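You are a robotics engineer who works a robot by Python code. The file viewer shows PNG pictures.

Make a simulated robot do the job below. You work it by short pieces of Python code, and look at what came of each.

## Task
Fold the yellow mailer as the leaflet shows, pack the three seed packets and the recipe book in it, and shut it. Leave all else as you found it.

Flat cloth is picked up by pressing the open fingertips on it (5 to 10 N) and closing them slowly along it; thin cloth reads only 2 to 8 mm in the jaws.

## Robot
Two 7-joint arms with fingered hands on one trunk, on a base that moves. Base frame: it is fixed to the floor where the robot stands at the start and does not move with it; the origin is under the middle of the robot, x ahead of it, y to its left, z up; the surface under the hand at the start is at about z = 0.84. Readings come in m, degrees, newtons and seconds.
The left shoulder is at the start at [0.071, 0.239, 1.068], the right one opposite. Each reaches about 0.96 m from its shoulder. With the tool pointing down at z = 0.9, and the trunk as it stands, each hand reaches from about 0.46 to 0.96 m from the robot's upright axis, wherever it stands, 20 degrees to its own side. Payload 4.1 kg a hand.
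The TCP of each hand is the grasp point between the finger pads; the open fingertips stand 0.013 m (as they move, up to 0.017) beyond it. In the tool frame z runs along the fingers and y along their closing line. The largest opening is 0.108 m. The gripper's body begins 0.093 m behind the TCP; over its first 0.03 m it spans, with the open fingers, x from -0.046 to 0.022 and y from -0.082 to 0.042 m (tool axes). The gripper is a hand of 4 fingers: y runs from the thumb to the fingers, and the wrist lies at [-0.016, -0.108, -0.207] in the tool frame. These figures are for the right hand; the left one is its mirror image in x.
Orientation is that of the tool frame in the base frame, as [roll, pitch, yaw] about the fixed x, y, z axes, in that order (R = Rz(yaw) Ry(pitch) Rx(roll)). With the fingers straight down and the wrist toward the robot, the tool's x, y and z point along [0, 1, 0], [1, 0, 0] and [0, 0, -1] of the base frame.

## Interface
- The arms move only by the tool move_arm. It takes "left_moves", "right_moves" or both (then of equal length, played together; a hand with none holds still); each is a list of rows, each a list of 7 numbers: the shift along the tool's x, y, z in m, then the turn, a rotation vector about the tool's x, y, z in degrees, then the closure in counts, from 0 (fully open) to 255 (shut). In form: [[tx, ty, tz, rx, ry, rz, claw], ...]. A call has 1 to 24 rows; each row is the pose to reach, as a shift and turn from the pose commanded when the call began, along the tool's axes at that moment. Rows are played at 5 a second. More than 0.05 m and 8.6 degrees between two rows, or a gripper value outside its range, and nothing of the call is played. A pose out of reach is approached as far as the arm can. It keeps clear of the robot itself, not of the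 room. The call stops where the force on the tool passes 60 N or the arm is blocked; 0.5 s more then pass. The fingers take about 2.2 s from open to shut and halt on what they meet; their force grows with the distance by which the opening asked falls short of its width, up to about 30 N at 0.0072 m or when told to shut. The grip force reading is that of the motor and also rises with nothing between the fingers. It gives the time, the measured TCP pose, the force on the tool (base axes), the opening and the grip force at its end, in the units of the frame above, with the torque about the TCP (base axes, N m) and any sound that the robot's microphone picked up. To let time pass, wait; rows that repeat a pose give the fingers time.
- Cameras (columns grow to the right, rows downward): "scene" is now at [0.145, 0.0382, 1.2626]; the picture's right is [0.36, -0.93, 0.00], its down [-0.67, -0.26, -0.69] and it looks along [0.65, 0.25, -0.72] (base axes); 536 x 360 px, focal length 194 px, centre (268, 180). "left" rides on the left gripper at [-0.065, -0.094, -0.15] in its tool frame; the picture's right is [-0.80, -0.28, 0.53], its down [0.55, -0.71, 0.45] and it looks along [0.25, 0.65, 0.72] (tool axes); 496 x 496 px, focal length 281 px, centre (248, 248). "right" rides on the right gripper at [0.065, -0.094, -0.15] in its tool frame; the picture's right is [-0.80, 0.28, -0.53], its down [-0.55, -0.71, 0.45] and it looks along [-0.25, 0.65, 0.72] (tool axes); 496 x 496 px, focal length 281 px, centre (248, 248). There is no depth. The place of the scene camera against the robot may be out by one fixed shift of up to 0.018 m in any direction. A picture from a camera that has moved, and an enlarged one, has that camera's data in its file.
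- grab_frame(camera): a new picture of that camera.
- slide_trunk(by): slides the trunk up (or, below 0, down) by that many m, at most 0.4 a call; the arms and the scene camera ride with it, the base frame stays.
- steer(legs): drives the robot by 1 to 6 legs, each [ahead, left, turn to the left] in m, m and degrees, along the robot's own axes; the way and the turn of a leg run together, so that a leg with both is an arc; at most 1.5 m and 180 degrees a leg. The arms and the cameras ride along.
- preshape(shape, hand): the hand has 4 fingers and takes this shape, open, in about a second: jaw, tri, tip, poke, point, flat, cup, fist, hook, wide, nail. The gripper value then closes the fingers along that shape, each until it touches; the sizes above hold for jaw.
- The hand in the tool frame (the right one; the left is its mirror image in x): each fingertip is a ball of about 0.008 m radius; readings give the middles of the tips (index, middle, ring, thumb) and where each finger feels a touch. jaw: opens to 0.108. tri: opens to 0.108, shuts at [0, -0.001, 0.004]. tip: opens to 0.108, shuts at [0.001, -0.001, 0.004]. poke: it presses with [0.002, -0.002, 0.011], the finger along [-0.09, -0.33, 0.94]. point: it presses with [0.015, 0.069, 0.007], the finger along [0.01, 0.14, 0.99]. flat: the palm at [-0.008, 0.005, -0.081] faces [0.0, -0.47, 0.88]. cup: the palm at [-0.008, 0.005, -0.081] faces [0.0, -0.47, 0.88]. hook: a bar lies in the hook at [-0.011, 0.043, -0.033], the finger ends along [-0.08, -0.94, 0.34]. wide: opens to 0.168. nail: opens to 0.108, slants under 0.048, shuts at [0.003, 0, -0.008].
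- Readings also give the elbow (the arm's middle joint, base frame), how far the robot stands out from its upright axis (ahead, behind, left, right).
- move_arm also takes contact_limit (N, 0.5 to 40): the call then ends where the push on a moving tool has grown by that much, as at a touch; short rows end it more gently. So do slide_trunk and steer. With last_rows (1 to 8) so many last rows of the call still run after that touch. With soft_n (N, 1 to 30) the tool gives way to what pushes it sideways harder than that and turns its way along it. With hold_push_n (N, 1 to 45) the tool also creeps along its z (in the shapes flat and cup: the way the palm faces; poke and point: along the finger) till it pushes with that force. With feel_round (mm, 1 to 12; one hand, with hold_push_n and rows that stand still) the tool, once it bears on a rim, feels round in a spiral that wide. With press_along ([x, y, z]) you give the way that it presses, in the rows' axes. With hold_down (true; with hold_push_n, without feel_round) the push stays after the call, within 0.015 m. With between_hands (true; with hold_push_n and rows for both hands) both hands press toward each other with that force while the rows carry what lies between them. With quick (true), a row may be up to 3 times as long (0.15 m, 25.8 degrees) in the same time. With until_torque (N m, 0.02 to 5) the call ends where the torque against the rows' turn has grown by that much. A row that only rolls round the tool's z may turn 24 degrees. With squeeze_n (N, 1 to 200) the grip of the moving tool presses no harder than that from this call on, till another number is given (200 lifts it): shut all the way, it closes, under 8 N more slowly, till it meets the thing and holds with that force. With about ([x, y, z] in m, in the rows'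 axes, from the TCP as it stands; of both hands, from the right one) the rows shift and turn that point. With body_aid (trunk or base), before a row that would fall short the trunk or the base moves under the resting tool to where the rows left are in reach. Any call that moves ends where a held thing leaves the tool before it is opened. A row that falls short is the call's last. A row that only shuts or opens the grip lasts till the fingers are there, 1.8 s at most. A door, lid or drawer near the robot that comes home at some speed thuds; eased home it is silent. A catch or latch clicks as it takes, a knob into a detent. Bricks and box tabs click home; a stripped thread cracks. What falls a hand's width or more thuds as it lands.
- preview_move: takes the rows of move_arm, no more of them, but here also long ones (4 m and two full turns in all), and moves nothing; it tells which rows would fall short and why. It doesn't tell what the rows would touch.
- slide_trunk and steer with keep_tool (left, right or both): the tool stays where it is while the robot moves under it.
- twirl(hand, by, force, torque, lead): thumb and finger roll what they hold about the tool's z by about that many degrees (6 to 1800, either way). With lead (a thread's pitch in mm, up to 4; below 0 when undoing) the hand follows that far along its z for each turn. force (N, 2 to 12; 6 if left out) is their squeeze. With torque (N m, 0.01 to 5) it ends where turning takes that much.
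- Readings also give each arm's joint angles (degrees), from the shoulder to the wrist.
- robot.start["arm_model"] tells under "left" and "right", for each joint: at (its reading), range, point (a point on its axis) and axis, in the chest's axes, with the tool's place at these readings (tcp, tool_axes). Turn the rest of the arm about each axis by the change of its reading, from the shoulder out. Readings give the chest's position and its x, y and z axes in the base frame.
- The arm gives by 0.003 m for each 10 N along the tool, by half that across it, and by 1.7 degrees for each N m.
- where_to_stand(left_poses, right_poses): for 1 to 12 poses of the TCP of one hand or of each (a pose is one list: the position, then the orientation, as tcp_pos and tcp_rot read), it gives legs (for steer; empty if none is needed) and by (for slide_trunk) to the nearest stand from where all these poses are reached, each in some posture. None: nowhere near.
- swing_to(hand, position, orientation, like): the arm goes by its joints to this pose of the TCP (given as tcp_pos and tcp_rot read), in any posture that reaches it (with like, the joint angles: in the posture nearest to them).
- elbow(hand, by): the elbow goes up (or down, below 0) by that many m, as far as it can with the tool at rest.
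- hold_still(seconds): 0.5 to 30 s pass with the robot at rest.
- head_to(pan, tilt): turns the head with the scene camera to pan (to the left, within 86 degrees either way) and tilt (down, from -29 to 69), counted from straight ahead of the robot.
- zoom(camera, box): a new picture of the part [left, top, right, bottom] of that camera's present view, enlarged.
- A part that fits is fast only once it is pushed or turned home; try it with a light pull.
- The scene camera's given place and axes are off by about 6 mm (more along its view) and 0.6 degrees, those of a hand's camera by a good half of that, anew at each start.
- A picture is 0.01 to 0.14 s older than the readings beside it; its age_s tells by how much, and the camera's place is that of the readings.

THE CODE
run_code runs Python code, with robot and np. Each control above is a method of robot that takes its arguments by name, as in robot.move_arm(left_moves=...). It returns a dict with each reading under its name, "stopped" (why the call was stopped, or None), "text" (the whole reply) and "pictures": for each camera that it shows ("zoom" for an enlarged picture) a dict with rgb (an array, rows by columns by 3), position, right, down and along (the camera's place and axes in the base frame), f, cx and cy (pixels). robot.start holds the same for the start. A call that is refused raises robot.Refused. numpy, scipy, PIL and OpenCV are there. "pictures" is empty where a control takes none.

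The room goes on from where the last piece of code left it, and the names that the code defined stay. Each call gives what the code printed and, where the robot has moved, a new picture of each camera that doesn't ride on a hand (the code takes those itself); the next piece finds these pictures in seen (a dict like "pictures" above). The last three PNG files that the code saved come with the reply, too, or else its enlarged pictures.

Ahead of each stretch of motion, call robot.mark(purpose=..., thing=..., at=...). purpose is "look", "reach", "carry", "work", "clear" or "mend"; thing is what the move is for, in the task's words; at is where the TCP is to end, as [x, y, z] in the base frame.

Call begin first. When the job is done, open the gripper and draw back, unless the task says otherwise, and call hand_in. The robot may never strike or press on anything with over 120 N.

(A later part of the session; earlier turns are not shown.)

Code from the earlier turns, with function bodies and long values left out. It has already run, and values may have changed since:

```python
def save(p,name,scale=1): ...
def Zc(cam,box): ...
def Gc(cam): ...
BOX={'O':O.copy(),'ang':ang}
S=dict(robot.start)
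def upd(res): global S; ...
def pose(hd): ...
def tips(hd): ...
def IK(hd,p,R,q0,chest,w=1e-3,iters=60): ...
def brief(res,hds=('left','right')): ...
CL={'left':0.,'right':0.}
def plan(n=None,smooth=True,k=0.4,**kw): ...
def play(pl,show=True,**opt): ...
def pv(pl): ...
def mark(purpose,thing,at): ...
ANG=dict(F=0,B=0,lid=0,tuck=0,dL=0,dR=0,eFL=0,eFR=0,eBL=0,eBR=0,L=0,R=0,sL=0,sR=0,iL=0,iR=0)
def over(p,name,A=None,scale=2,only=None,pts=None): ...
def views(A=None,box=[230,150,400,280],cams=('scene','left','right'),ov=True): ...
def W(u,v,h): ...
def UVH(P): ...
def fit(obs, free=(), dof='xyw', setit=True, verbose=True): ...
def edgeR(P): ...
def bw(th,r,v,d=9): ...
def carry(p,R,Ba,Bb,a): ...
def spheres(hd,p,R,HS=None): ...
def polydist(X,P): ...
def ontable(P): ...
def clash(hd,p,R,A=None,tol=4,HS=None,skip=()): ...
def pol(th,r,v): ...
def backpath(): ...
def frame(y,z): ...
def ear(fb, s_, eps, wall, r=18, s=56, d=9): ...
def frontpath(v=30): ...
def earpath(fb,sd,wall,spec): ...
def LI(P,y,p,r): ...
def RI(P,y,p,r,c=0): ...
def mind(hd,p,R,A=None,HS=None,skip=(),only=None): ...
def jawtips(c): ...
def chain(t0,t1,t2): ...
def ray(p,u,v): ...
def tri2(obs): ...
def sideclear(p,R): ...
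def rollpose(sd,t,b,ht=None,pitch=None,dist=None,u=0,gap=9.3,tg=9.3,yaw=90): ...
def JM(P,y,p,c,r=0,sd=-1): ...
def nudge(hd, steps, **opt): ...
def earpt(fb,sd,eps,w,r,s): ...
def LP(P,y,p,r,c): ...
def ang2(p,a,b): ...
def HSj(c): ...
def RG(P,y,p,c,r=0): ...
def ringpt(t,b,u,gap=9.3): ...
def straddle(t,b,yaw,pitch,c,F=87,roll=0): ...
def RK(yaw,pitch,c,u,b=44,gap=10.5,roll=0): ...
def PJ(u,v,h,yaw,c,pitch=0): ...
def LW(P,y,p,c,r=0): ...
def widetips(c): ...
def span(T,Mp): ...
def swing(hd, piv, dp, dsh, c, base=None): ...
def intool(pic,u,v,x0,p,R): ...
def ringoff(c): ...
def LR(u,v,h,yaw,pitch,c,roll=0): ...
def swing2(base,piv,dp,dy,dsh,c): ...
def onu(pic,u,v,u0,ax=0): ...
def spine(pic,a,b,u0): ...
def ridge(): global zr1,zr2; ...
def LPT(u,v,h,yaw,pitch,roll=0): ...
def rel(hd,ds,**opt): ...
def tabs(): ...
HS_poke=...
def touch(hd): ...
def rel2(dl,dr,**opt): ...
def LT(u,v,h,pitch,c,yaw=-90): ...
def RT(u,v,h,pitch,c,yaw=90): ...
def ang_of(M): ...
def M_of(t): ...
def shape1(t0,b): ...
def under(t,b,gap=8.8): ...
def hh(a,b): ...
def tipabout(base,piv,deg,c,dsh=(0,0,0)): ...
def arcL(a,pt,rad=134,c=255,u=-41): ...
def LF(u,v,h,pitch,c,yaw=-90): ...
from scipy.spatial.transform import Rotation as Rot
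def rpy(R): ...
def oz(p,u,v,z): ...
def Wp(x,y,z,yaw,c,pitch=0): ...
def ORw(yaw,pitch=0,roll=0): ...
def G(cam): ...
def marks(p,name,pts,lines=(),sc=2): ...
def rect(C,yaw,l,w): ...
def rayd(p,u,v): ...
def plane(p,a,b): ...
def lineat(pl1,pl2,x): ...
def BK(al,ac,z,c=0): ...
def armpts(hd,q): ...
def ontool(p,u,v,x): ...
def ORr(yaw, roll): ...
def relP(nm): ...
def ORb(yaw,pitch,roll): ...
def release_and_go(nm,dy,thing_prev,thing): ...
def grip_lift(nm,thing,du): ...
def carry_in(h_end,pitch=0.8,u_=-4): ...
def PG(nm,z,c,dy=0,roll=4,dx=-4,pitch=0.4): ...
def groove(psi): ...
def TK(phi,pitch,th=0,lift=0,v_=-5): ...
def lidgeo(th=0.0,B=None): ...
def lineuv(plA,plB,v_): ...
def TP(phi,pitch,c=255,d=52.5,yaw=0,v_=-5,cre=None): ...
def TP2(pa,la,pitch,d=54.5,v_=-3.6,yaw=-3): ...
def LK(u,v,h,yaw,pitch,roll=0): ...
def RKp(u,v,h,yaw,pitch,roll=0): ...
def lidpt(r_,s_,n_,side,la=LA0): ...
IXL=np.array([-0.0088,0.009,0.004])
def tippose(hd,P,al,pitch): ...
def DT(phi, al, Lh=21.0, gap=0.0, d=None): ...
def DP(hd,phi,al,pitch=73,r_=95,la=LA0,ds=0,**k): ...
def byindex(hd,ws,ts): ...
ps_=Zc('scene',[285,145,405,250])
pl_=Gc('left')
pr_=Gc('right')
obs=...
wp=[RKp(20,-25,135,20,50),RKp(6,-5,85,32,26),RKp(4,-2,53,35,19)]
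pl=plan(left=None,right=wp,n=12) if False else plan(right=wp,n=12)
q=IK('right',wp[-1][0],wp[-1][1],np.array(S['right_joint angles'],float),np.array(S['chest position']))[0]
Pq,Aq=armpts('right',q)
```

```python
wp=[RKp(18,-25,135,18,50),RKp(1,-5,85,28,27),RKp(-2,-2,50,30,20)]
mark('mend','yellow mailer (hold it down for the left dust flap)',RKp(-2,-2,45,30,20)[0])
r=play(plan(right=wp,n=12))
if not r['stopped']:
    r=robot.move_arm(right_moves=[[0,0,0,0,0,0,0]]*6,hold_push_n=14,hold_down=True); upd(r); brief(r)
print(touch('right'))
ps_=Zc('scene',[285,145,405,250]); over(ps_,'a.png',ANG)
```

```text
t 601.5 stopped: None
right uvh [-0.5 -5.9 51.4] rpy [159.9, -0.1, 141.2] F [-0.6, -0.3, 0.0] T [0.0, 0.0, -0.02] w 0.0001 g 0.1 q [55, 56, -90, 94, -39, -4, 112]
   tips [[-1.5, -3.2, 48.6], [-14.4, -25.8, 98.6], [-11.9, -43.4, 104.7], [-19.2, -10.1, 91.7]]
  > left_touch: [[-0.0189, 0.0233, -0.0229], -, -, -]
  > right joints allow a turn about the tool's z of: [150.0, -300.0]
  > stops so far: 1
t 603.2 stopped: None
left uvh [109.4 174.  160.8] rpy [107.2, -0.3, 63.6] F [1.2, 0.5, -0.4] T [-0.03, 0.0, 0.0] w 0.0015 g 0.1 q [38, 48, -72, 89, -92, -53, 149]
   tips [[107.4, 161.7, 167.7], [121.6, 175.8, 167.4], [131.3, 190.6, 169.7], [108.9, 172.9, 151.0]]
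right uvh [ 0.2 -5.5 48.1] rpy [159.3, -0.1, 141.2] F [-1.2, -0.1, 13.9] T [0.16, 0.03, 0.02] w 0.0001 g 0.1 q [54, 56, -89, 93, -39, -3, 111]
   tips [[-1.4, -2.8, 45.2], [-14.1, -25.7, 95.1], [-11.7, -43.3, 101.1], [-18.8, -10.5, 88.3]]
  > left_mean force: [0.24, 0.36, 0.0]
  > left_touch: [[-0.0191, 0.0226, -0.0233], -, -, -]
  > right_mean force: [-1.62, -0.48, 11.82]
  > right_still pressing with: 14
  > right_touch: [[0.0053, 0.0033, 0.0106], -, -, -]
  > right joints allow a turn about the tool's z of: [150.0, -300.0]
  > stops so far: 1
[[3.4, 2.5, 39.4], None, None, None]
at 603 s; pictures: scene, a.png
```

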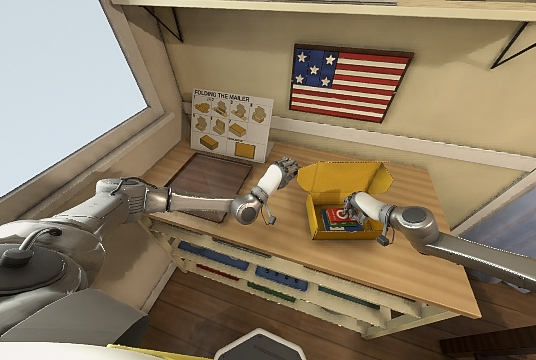

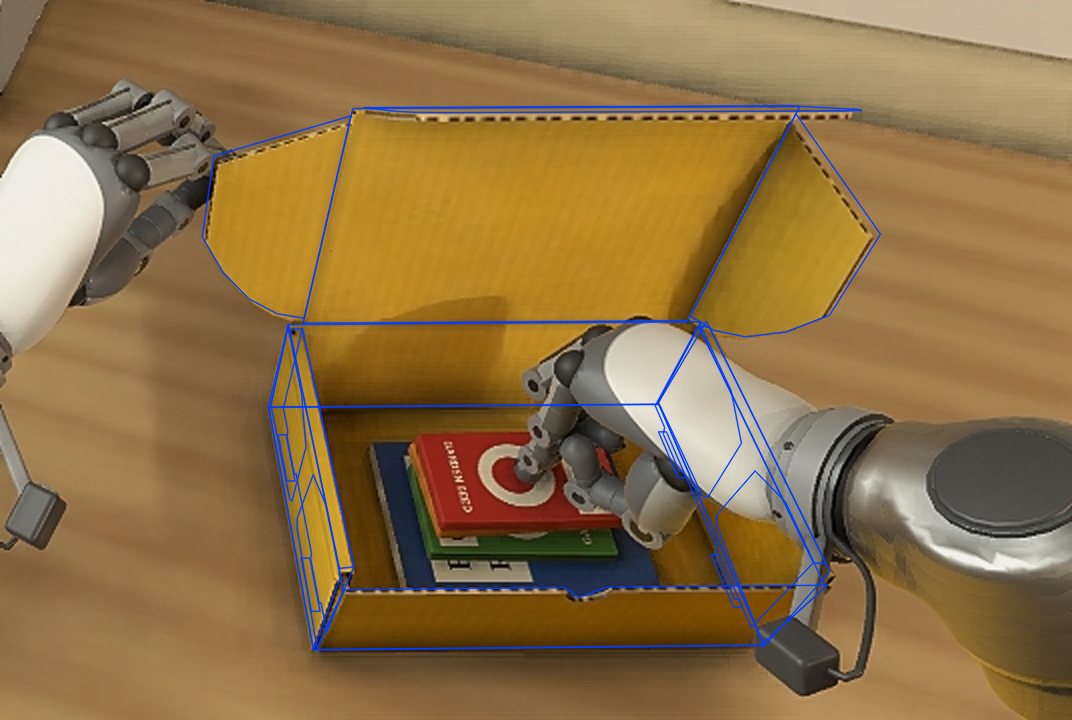

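```python
HG=np.array([81.3,72.5]); LA0=-2.6
print(np.round(lidpt(95,*DT(0,47.5,Lh=22,gap=1.5),1,LA0),1), np.round(UVH(tips('left')[0]),1))
k=dict(r_=86,Lh=22,gap=0.5)
WL=[DP('left',0,47,la=-1.5,**k),DP('left',10,41,la=6,**k),DP('left',28,32,la=11,**k),DP('left',48,25,la=10,**k)]
print([np.round(UVH(w[0]+w[1]@IXL),1).tolist() for w in WL])
pl={'left':byindex('left',WL,np.linspace(0,4,12)[1:])}
mark('work','left dust flap of the mailer (fold it in)',WL[-1][0])
r=play(pl,contact_limit=12)
print(touch('left'),r.get('right_wrist_force'))
A2=dict(ANG); A2['dL']=48; A2['lid']=12.6
views(A2,[275,125,410,255],cams=('scene','left'),ov=True)
```

```text
[107.9 162.6 166.4] [107.4 161.7 167.7]
[[105.2, 162.1, 157.9], [83.9, 163.5, 159.2], [58.9, 160.7, 155.8], [43.7, 150.1, 153.2]]
t 607.1 stopped: None
left uvh [ 42.2 160.4 148.5] rpy [106.8, 0.2, 85.4] F [0.3, 2.1, 1.0] T [-0.09, 0.01, -0.02] w 0.0016 g 0.0 q [25, 32, -68, 96, -83, -69, 114]
   tips [[44.9, 148.3, 155.5], [52.9, 166.7, 155.1], [56.4, 184.1, 157.1], [42.2, 159.1, 138.7]]
  > left_touch: [[-0.0183, 0.0222, -0.023], -, -, -]
  > right_still pressing with: 14
  > right_touch: [[0.0051, 0.0047, 0.0125], -, -, -]
  > left joints allow a turn about the tool's z of: [290.0, -110.0]
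  > stops so far: 1
[[20.3, 150.7, 176.5], None, None, None] [-1.0, -0.7, 14.6]
at 607 s; pictures: scene, a.png, b.png
```

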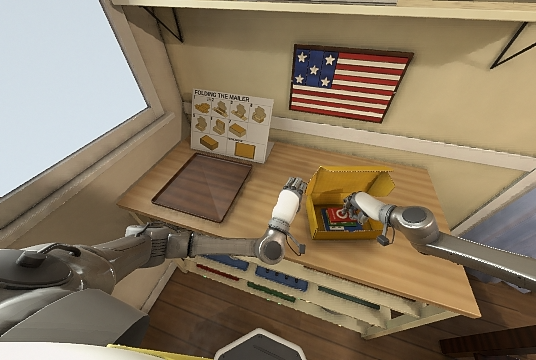

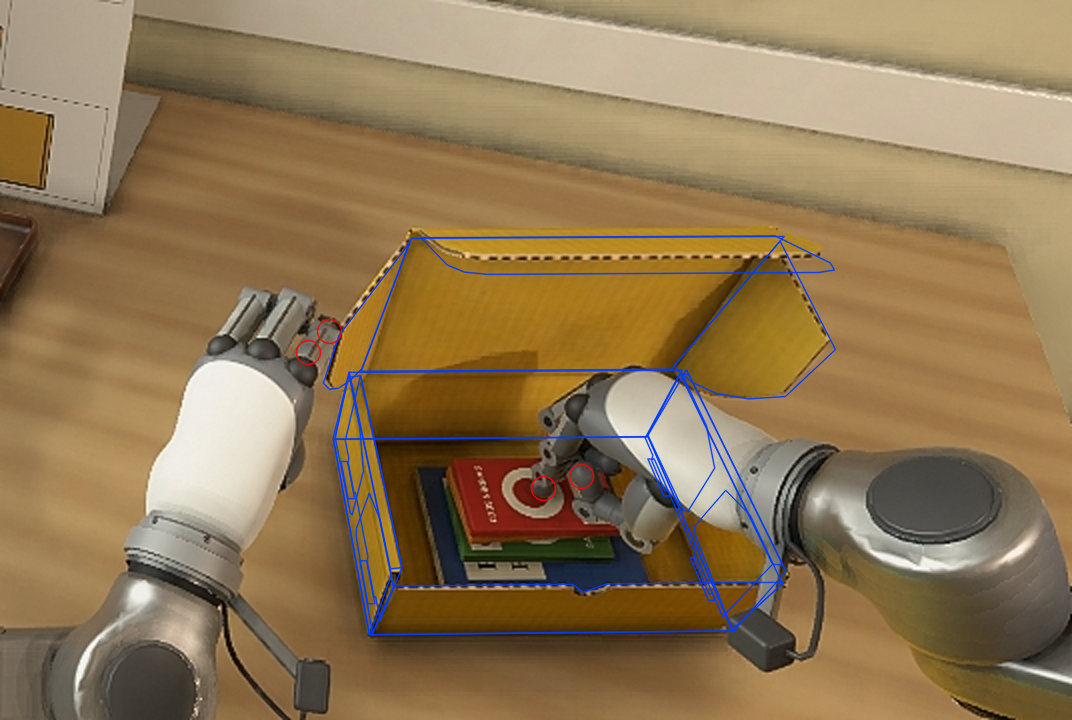

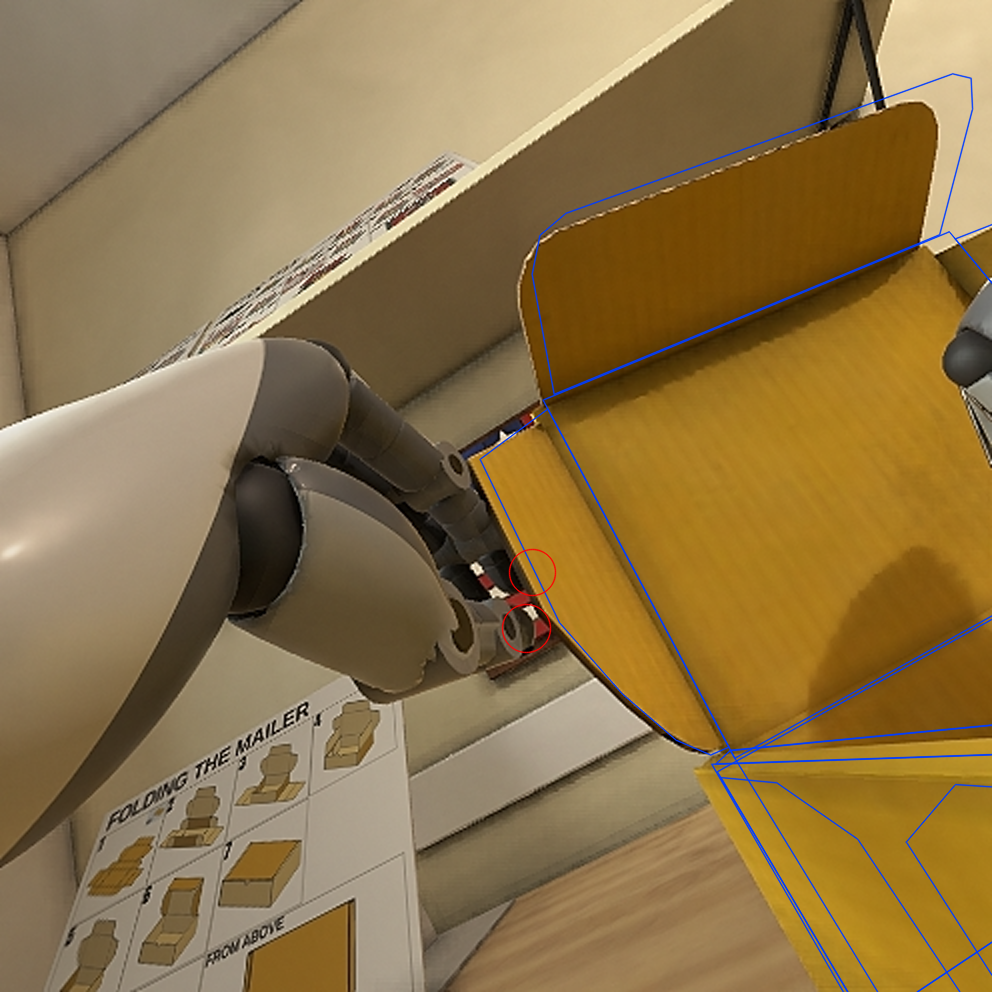

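```python
WL=[DP('left',66,23,la=5,r_=87,Lh=22,gap=0.5),DP('left',83,27,la=2,r_=88,d=41),DP('left',99,32,la=0,r_=88,d=42)]
print([np.round(UVH(w[0]+w[1]@IXL),1).tolist() for w in WL])
pl={'left':byindex('left',WL,np.linspace(0,3,9)[1:])+[WL[-1]]*2}
r=play(pl,contact_limit=12)
print(touch('left'),r.get('left_mean force'),r.get('right_wrist_force'))
A2=dict(ANG); A2['dL']=99; A2['lid']=2.6
views(A2,[275,125,410,255],cams=('scene','left'),ov=True)
```

```text
[[40.1, 134.4, 156.2], [38.7, 122.9, 159.1], [38.4, 111.3, 160.5]]
t 609.7 stopped: None
left uvh [ 37.4 124.  151.8] rpy [107.2, -0.2, 79.1] F [-0.8, 3.4, -1.0] T [0.01, 0.04, 0.07] w 0.0021 g 0.0 q [29, 31, -70, 94, -82, -65, 117]
   tips [[39.9, 112.7, 160.1], [48.7, 129.0, 158.4], [54.1, 145.9, 160.6], [37.2, 122.8, 142.0]]
  > left_mean force: [-0.77, 2.9, -1.03]
  > left_touch: [[-0.0127, 0.0113, 0.0133], -, -, -]
  > right_mean force: [-0.45, 0.22, 12.76]
  > right_still pressing with: 14
  > right_touch: [[0.005, 0.0039, 0.0118], -, -, -]
  > left joints allow a turn about the tool's z of: [230.0, -100.0]
  > stops so far: 1
[[44.3, 104.7, 158.6], None, None, None] [-0.77, 2.9, -1.03] [-0.5, 0.1, 12.4]
at 610 s; pictures: scene, a.png, b.png
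```

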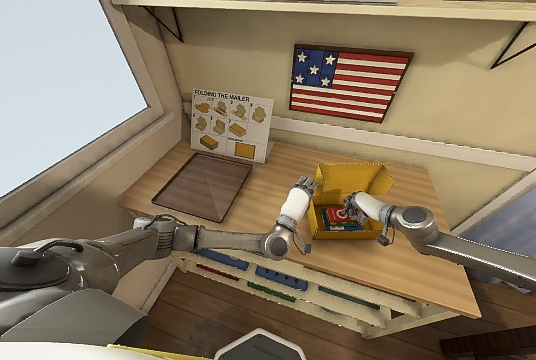

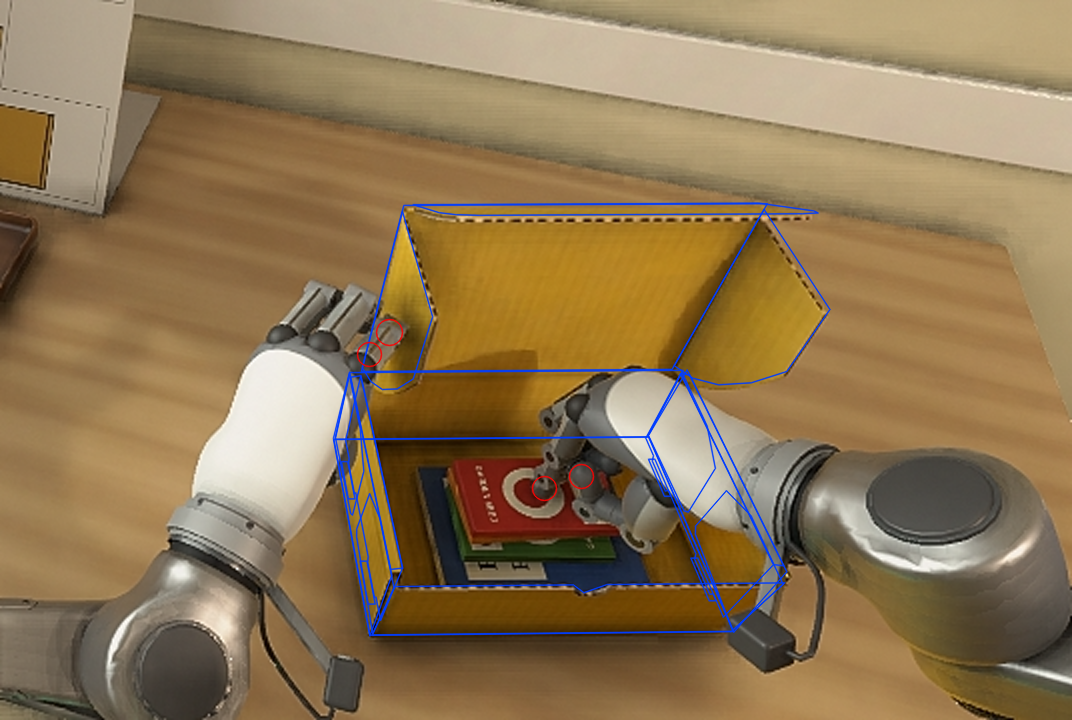

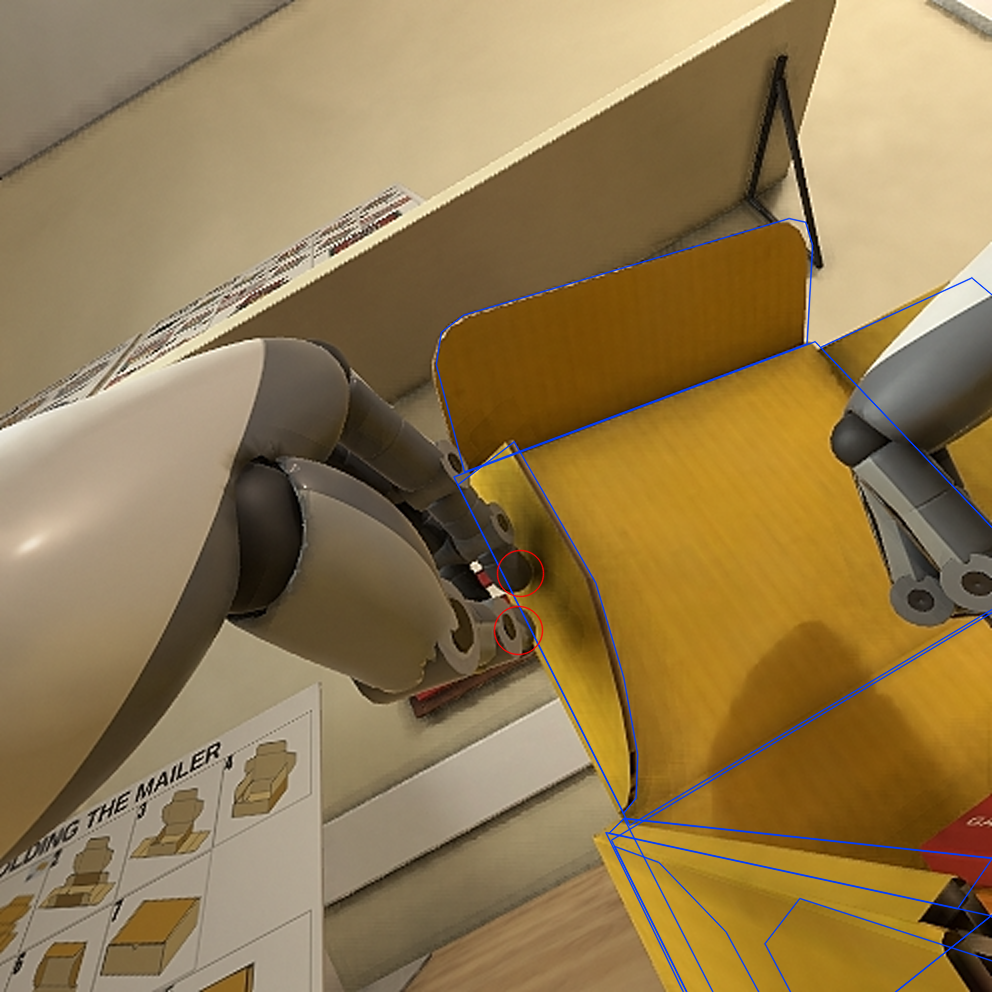

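```python
def jawpts(c,hd='right'):
    m_,t_=jawtips(c); ix=np.array([0.009,m_[1]-0.0005,0.004]); th=np.array(t_,float).copy()
    if hd=='left': ix[0]*=-1; th[0]*=-1
    return ix,th
def two(hd,Pi,Pt,zdes):
    # pose and closure that put index and thumb tip centres on Pi, Pt (box frame mm), tool z near zdes (box frame)
    Pi_,Pt_=W(*Pi),W(*Pt); D=np.linalg.norm(Pi_-Pt_)
    cs=np.arange(0,256); ds=[np.linalg.norm(np.subtract(*jawpts(c,hd))) for c in cs]; c=float(np.interp(-D,-np.array(ds),cs))
    ix,th=jawpts(c,hd)
    def fr(a_,z_):
        a_=a_/np.linalg.norm(a_); z_=z_-a_*(a_@z_); z_/=np.linalg.norm(z_); return np.array([a_,z_,np.cross(a_,z_)]).T
    R_=fr(Pi_-Pt_,BOX['R']@np.array(zdes,float))@fr(ix-th,np.array([0,0,1.])).T
    return (Pi_-R_@ix,R_,c)
def lidvec(r_,s_,n_,side,la): return lidpt(r_,s_,n_,side,la)-lidpt(0,0,0,side,la)
def RC(phi,la,gt=0,gi=0,up=0,d=36,rt=120,ri=122,si=80,tilt=0.27):
    s_,n_=DT(phi,0,d=d,gap=gt)
    z=lidvec(-1,-tilt,0,-1,la); z/=np.linalg.norm(z)
    w=two('right',lidpt(ri,si,-9.2-gi,-1,la),lidpt(rt,s_,n_,-1,la),z)
    return (w[0]-w[1][:,2]*up/1000,w[1],w[2])
ch=np.array(S['chest position']); q=np.array(S['right_joint angles'],float)
for nm,w,A_ in (('hover',RC(69,-2.6,8,7,up=105),dict(lid=0,dR=69)),('pre',RC(69,-2.6,7,5),dict(lid=0,dR=69)),('in',RC(103,0),dict(lid=2.6,dR=103)),('30',RC(103,30),dict(lid=32.6,dR=103)),('61',RC(103,61),dict(lid=63.6,dR=103))):
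    o=IK('right',w[0],w[1],q,ch); q=o[0]; Pq,Aq=armpts('right',q); A2=dict(ANG); A2.update(A_)
    print(nm,np.round(UVH(w[0])),rpy(BOX['R'].T@w[1]),round(w[2]),np.round(q),np.round(o[1],4),'elb',np.round(UVH(Pq[3])),'wr',np.round(UVH(Pq[5])),np.round(Aq[5],2),mind('right',w[0],w[1],A2,HSj(w[2]),skip=('thtip','ixtip','ixDIP')))
for la,al,pt in ((-2.6,40,73),(0,40,70),(30,42,58),(61,45,45)):
    w=DP('left',97 if la>=0 else 50,al,pitch=pt,r_=119,la=la,d=38); A2=dict(ANG); A2.update(lid=la+2.6,dL=97 if la>=0 else 50)
    print(la,np.round(UVH(w[0]+w[1]@IXL)),mind('left',w[0],w[1],A2,HSj(248),skip=('ixtip',)))
```

```text
hover [  99. -125.  299.] [-179.3, -11.3, 133.0] 123 [  93.   46. -112.   45.  -17.   65.  116.] 0.0002 elb [-274. -199.  529.] wr [  58. -241.  499.] [0.03 0.79 0.61] (np.float64(71.965986303705), 'mdtip/tuck')
pre [  83. -111.  196.] [-179.4, -11.2, 133.5] 127 [  86.   46. -110.   52.  -19.   55.  112.] 0.0001 elb [-282. -213.  483.] wr [  42. -227.  396.] [0.09 0.79 0.61] (np.float64(13.463375904758024), 'thIP/dR')
in [ 69. -99. 196.] [179.1, -13.2, 111.5] 165 [  89.   55. -114.   73.  -22.   30.  135.] 0.0002 elb [-322. -243.  517.] wr [ -14. -200.  390.] [0.02 0.81 0.59] (np.float64(8.562393698671443), 'thIP/dR')
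30 [  9. -99. 173.] [151.3, -1.1, 115.0] 165 [ 50.  68. -72.  97. -33.   5. 108.] 0.0001 elb [-470. -303.  381.] wr [-161. -199.  302.] [0.07 0.49 0.87] (np.float64(7.880638956844534), 'mdtip/lid')
61 [-33. -99. 122.] [122.9, 11.6, 112.3] 165 [  6.  32. -16.  90. -45.  29.  65.] 0.0001 elb [-573. -135.  125.] wr [-246. -199.  145.] [ 0.11 -0.21  0.97] (np.float64(7.35873445515778), 'mdtip/lid')
-2.6 [ 63. 140. 192.] (np.float64(0.1619879624580527), 'ixDIP/dL')
0 [ 42. 113. 191.] (np.float64(12.503318630333752), 'ixDIP/dL')
30 [-12. 113. 156.] (np.float64(9.958390559856415), 'ixDIP/dL')
61 [-42. 113.  96.] (np.float64(6.087062759144144), 'ixDIP/dL')
at 610 s; pictures: none, as the robot has not moved
```

```python
WL=[DP('left',78,35,la=0,r_=92,d=41,pitch=70),DP('left',58,41,la=-1,r_=104,d=40,pitch=65),DP('left',49,45,la=-2,r_=119,d=38,gap=3,pitch=62)]
mark('reach','left dust flap of the mailer',WL[-1][0])
r=play({'left':byindex('left',WL,np.linspace(0,3,8)[1:])})
def RC(phi,la,gt=0,gi=0,up=0,out=0,d=36,rt=117,ri=128,si=80,tilt=0.27):
    s_,n_=DT(phi,0,d=d,gap=gt)
    z=lidvec(-1,-tilt,-0.2,-1,la); z/=np.linalg.norm(z)
    w=two('right',lidpt(ri,si,-9.2-gi,-1,la),lidpt(rt,s_,n_,-1,la),z)
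    return (w[0]-w[1][:,2]*up/1000-BOX['R'][:,1]*out/1000,w[1],w[2])
w4=RC(69,-2.6,8,8,out=72); print(np.round(UVH(w4[0])),rpy(BOX['R'].T@w4[1]),w4[2])
wp=[RKp(-4,-4,70,30,20),RKp(-18,-25,130,30,20),RKp(-35,-120,170,32,16),RKp(10,-205,190,38,12),(w4[0],w4[1],0)]
pl=plan(right=wp,n=18)
A2=dict(ANG); A2.update(dL=50,dR=69)
print([(round(mind('right',p_,R_,A2,HS_poke)[0]),mind('right',p_,R_,A2,HS_poke)[1]) for p_,R_,c_ in pl['right']])
pv(pl)
q=IK('right',w4[0],w4[1],np.array(S['right_joint angles'],float),ch)[0]; Pq,Aq=armpts('right',q); print(np.round(q),np.round(Pq[3:],3))
pl_=Gc('left'); ps_=Gc('scene'); save(pl_,'a.png',2); save(ps_,'b.png',2)
```

```text
t 612.4 stopped: None
left uvh [ 66.  155.4 185.2] rpy [117.7, -0.2, 66.3] F [0.2, 0.0, -0.3] T [0.0, 0.01, 0.01] w 0.0021 g 0.1 q [33, 46, -68, 105, -69, -47, 119]
   tips [[64.1, 143.9, 191.6], [78.9, 157.1, 190.4], [88.3, 172.0, 193.4], [64.3, 155.6, 175.5]]
  > right_still pressing with: 14
  > right_touch: [[0.0052, 0.0045, 0.0117], -, -, -]
  > left joints allow a turn about the tool's z of: [170.0, -120.0]
  > stops so far: 1
[  84. -183.  198.] [172.4, -3.8, 132.8] 119.46395046818003
[(28, 'thMCP/F'), (38, 'thMCP/F'), (52, 'thMCP/F'), (58, 'palm2/tuck'), (52, 'rgMCP/tuck'), (48, 'rgMCP/tuck'), (47, 'rgPIP/dR'), (33, 'rgPIP/dR'), (31, 'rgPIP/dR'), (33, 'mdPIP/dR'), (39, 'mdPIP/dR'), (53, 'mdPIP/dR'), (61, 'ixDIP/dR'), (64, 'ixDIP/dR'), (63, 'ixDIP/dR'), (61, 'ixDIP/dR'), (58, 'ixDIP/dR'), (54, 'ixDIP/dR')]
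rows 18
every row is in reach
right fingertips at the last pose, as now bent (base frame): [[0.767, 0.041, 1.03], [0.776, 0.023, 1.082], [0.79, 0.011, 1.089], [0.762, 0.032, 1.076]]
[ 76.  52. -94.  50. -26.  53. 104.] [[ 0.409 -0.169  1.288]
 [ 0.515 -0.181  1.259]
 [ 0.732 -0.099  1.227]
 [ 0.746 -0.063  1.188]]
at 612 s; pictures: scene, a.png, b.png
```

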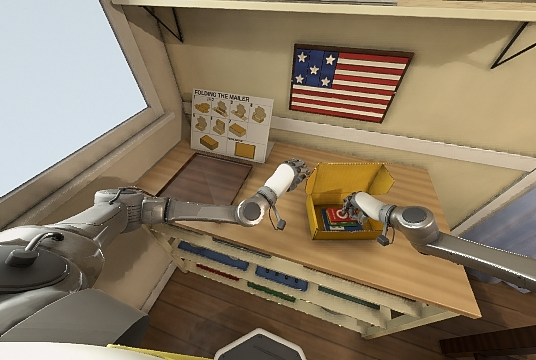

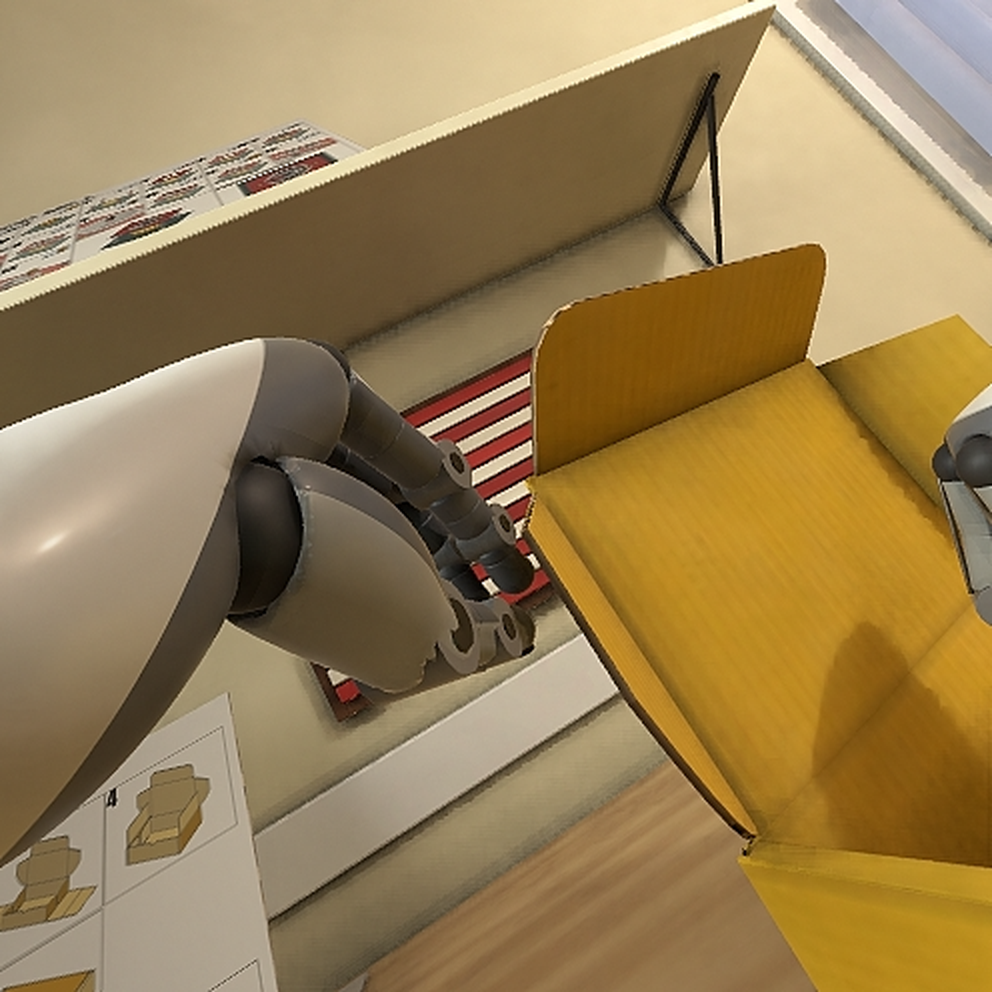

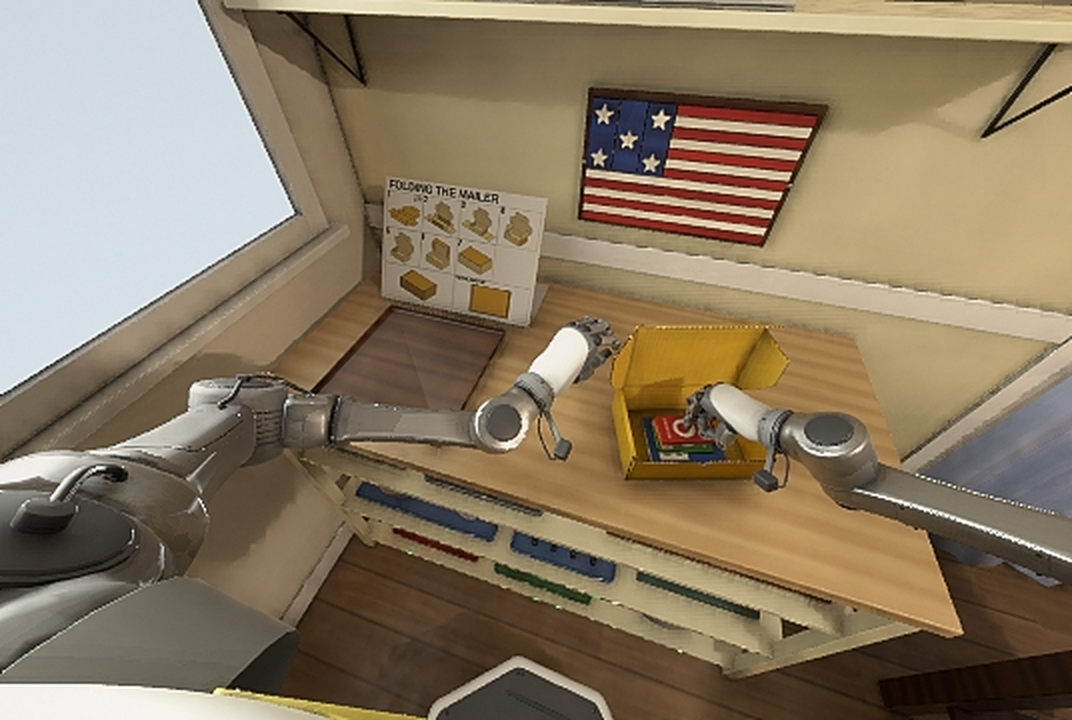

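```python
mark('reach','right dust flap and lid of the mailer',w4[0])
r=play(pl)
if r['stopped'] is None:
    r=robot.preshape(shape='jaw',hand='right'); upd(r); CL['right']=0; brief(r,('right',))
A2=dict(ANG); A2.update(dL=50,dR=69)
views(A2,[275,125,425,255],cams=('scene','right'),ov=True)
```

```text
t 616.5 stopped: None
right uvh [  86.6 -183.3  196.7] rpy [172.7, -4.2, 154.0] F [-0.2, -0.3, -0.6] T [-0.07, 0.0, 0.03] w 0.0001 g 0.0 q [77, 53, -96, 51, -24, 53, 103]
   tips [[83.8, -182.2, 195.2], [88.0, -200.9, 246.7], [95.8, -216.8, 253.0], [76.9, -186.9, 240.2]]
  > right joints allow a turn about the tool's z of: [60.0, -20.0]
  > stops so far: 1
t 617.4 stopped: None
right uvh [  85.2 -182.7  195.3] rpy [172.8, -4.1, 154.0] F [0.5, -0.3, 0.1] T [0.03, -0.05, -0.03] w 0.1021 g 0.0 q [77, 53, -96, 52, -24, 53, 103]
   tips [[125.1, -137.3, 199.9], [131.9, -152.0, 196.1], [146.3, -165.5, 199.6], [46.7, -226.8, 184.4]]
  > stops so far: 1
at 617 s; pictures: scene, a.png, b.png
```

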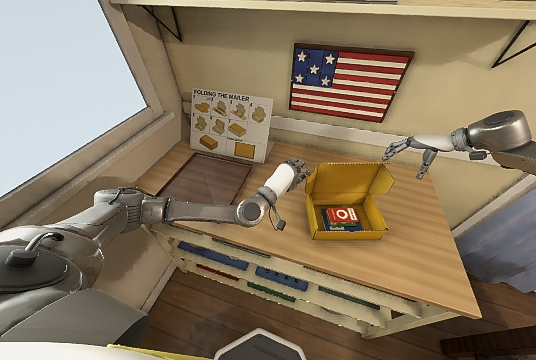

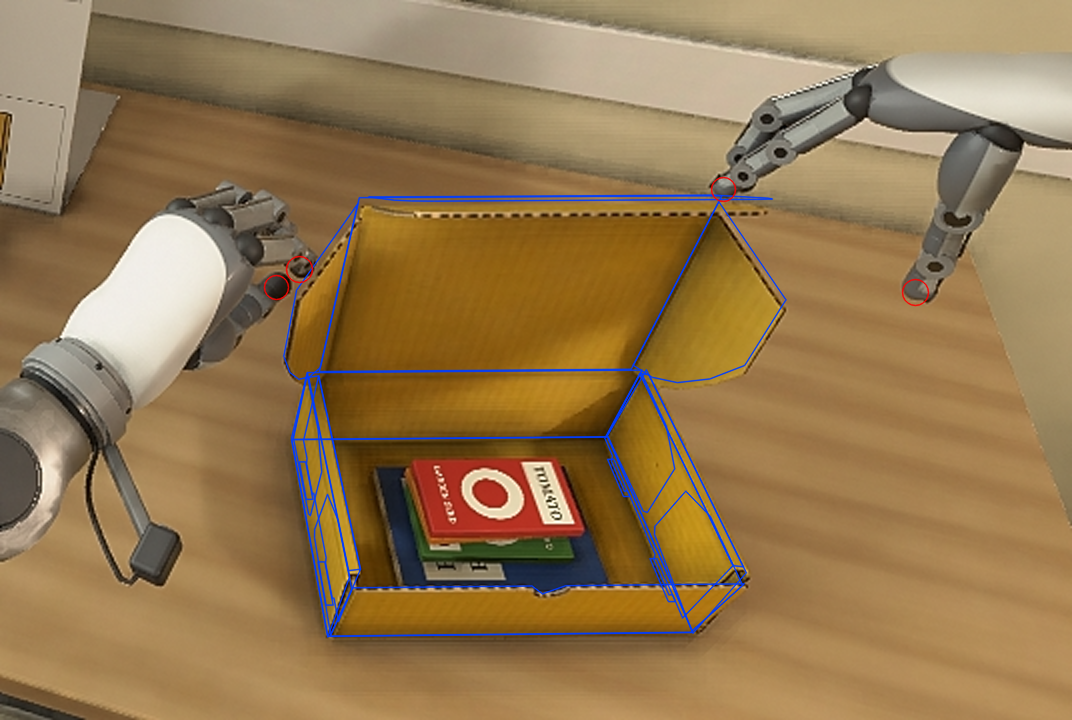

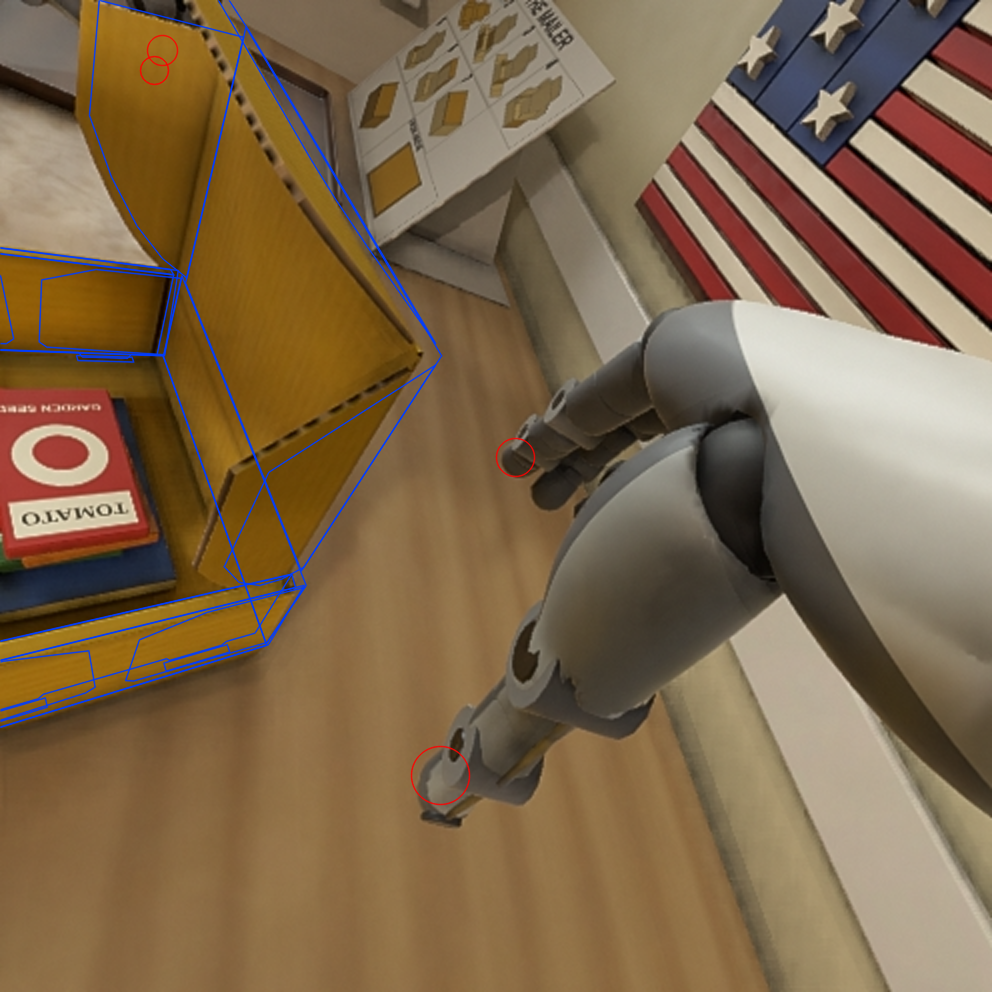

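```python
ps_=Zc('scene',[275,125,425,255]); pr_=Gc('right'); pl_=Gc('left')
ps2=Zc('scene',[298,155,398,245]); save(ps2,'a.png',2)
for nm,a_,b_ in (('dR6',(ps_,716,218),(pr_,414,368)),('dR5',(ps_,783,307),(pr_,231,468)),('dR4',(ps_,744,373),(pr_,197,566)),('dL5',(ps_,297,308),(pl_,527,533)),('dL4',(ps_,288,362),(pl_,618,690)),('dL4r',(ps_,288,362),(pr_,78,118)),('lidL',(ps_,362,207),(pl_,530,479))):
    print(nm,np.round(UVH(tri2([a_,b_])),1))
print(np.round(UVH(tips('left')[0]),1))
```

```text
dR6 [  81.1 -106.6  216.6]
dR5 [  19.5 -127.6  199. ]
dR4 [  17.5 -128.9  143.9]
dL5 [ 28.6 152.6 195.3]
dL4 [ 29.6 151.8 147.5]
dL4r [ 30.6 147.9 142.3]
lidL [ 81.6 108.7 224.9]
[ 64.1 143.2 190.2]
at 617 s; pictures: a.png
```

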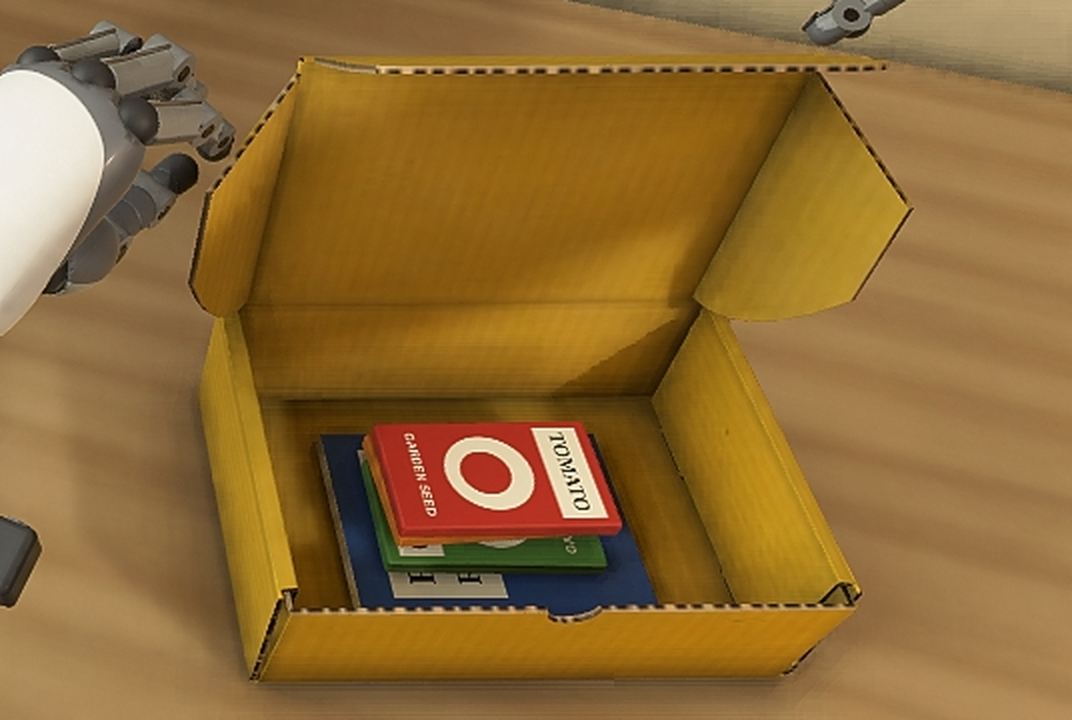

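```python
HG=np.array([80.8,72.5]); ANG.update(lid=2.6,dL=50,dR=72)
wa=RC(72,0,12,9,out=32); wb=RC(72,0,4,5)
WR=[(wa[0],wa[1],70),wb]
WL=[DP('left',50,45,la=0,r_=118,d=38,gap=5,pitch=62),DP('left',50,45,la=0,r_=118,d=38,gap=2.5,pitch=62)]
ts=np.linspace(0,2,9)[1:]
p1={'left':byindex('left',WL,ts),'right':byindex('right',WR,ts)}
print([(round(c_),round(mind('right',p_,R_,ANG,HSj(c_))[0])) for p_,R_,c_ in p1['right']])
WR2=WR+[RC(84,0,0,3),RC(97,0,0,1.5),RC(110,0,0,0.5)]
WL2=WL+[DP('left',65,45,la=0,r_=118,d=38,pitch=62),DP('left',81,45,la=0,r_=118,d=38,pitch=62),DP('left',97,45,la=0,r_=118,d=38,pitch=62)]
ts=np.r_[np.linspace(0,2,9)[1:],np.linspace(2,5,9)[1:]]
pl={'left':byindex('left',WL2,ts),'right':byindex('right',WR2,ts)}
print([round(c_) for _,_,c_ in pl['right']]); pv(pl)
mark('work','dust flaps of the mailer (press both in)',WR2[-1][0])
r=play(pl)
print(touch('left'),touch('right'))
A2=dict(ANG); A2.update(dL=97,dR=110)
views(A2,[285,135,415,255],cams=('scene','left','right'),ov=True)
```

```text
[(18, 32), (35, 24), (52, 17), (70, 11), (85, 9), (100, 7), (115, 4), (130, 3)]
[18, 35, 52, 70, 85, 100, 115, 130, 135, 140, 145, 149, 153, 158, 163, 167]
rows 16
every row is in reach
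left fingertips at the last pose, as now bent (base frame): [[0.621, 0.299, 1.034], [0.629, 0.316, 1.034], [0.633, 0.334, 1.035], [0.616, 0.31, 1.017]]
right fingertips at the last pose, as now bent (base frame): [[0.763, 0.154, 1.048], [0.77, 0.139, 1.043], [0.784, 0.125, 1.044], [0.68, 0.072, 1.023]]
t 621.1 stopped: None
left uvh [ 42.9 126.  184.3] rpy [118.1, 0.1, 65.8] F [-0.5, 1.5, 0.2] T [0.0, 0.01, 0.02] w 0.0021 g 0.1 q [34, 42, -69, 106, -66, -49, 113]
   tips [[41.0, 114.5, 190.7], [55.9, 127.6, 189.4], [65.4, 142.4, 192.3], [41.1, 126.2, 174.6]]
right uvh [ 68.  -97.1 196.4] rpy [168.7, -9.8, 130.1] F [0.1, -1.6, -1.1] T [-0.03, 0.01, -0.03] w 0.0341 g 0.0 q [83, 61, -105, 83, -30, 15, 137]
   tips [[84.2, -83.6, 198.0], [91.9, -99.5, 195.5], [97.9, -116.1, 196.6], [49.7, -102.2, 191.4]]
  > left_touch: [[-0.0141, 0.0091, 0.0133], -, -, -]
  > right_touch: [[0.0103, 0.0143, 0.002], -, -, [0.0034, -0.0135, 0.0032]]
  > left joints allow a turn about the tool's z of: [170.0, -110.0]
  > right joints allow a turn about the tool's z of: [30.0, -90.0]
  > stops so far: 1
[[44.2, 104.7, 186.1], None, None, None] [[78.4, -82.9, 199.0], None, None, [54.7, -97.1, 191.3]]
at 622 s; pictures: scene, a.png, b.png, c.png
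```

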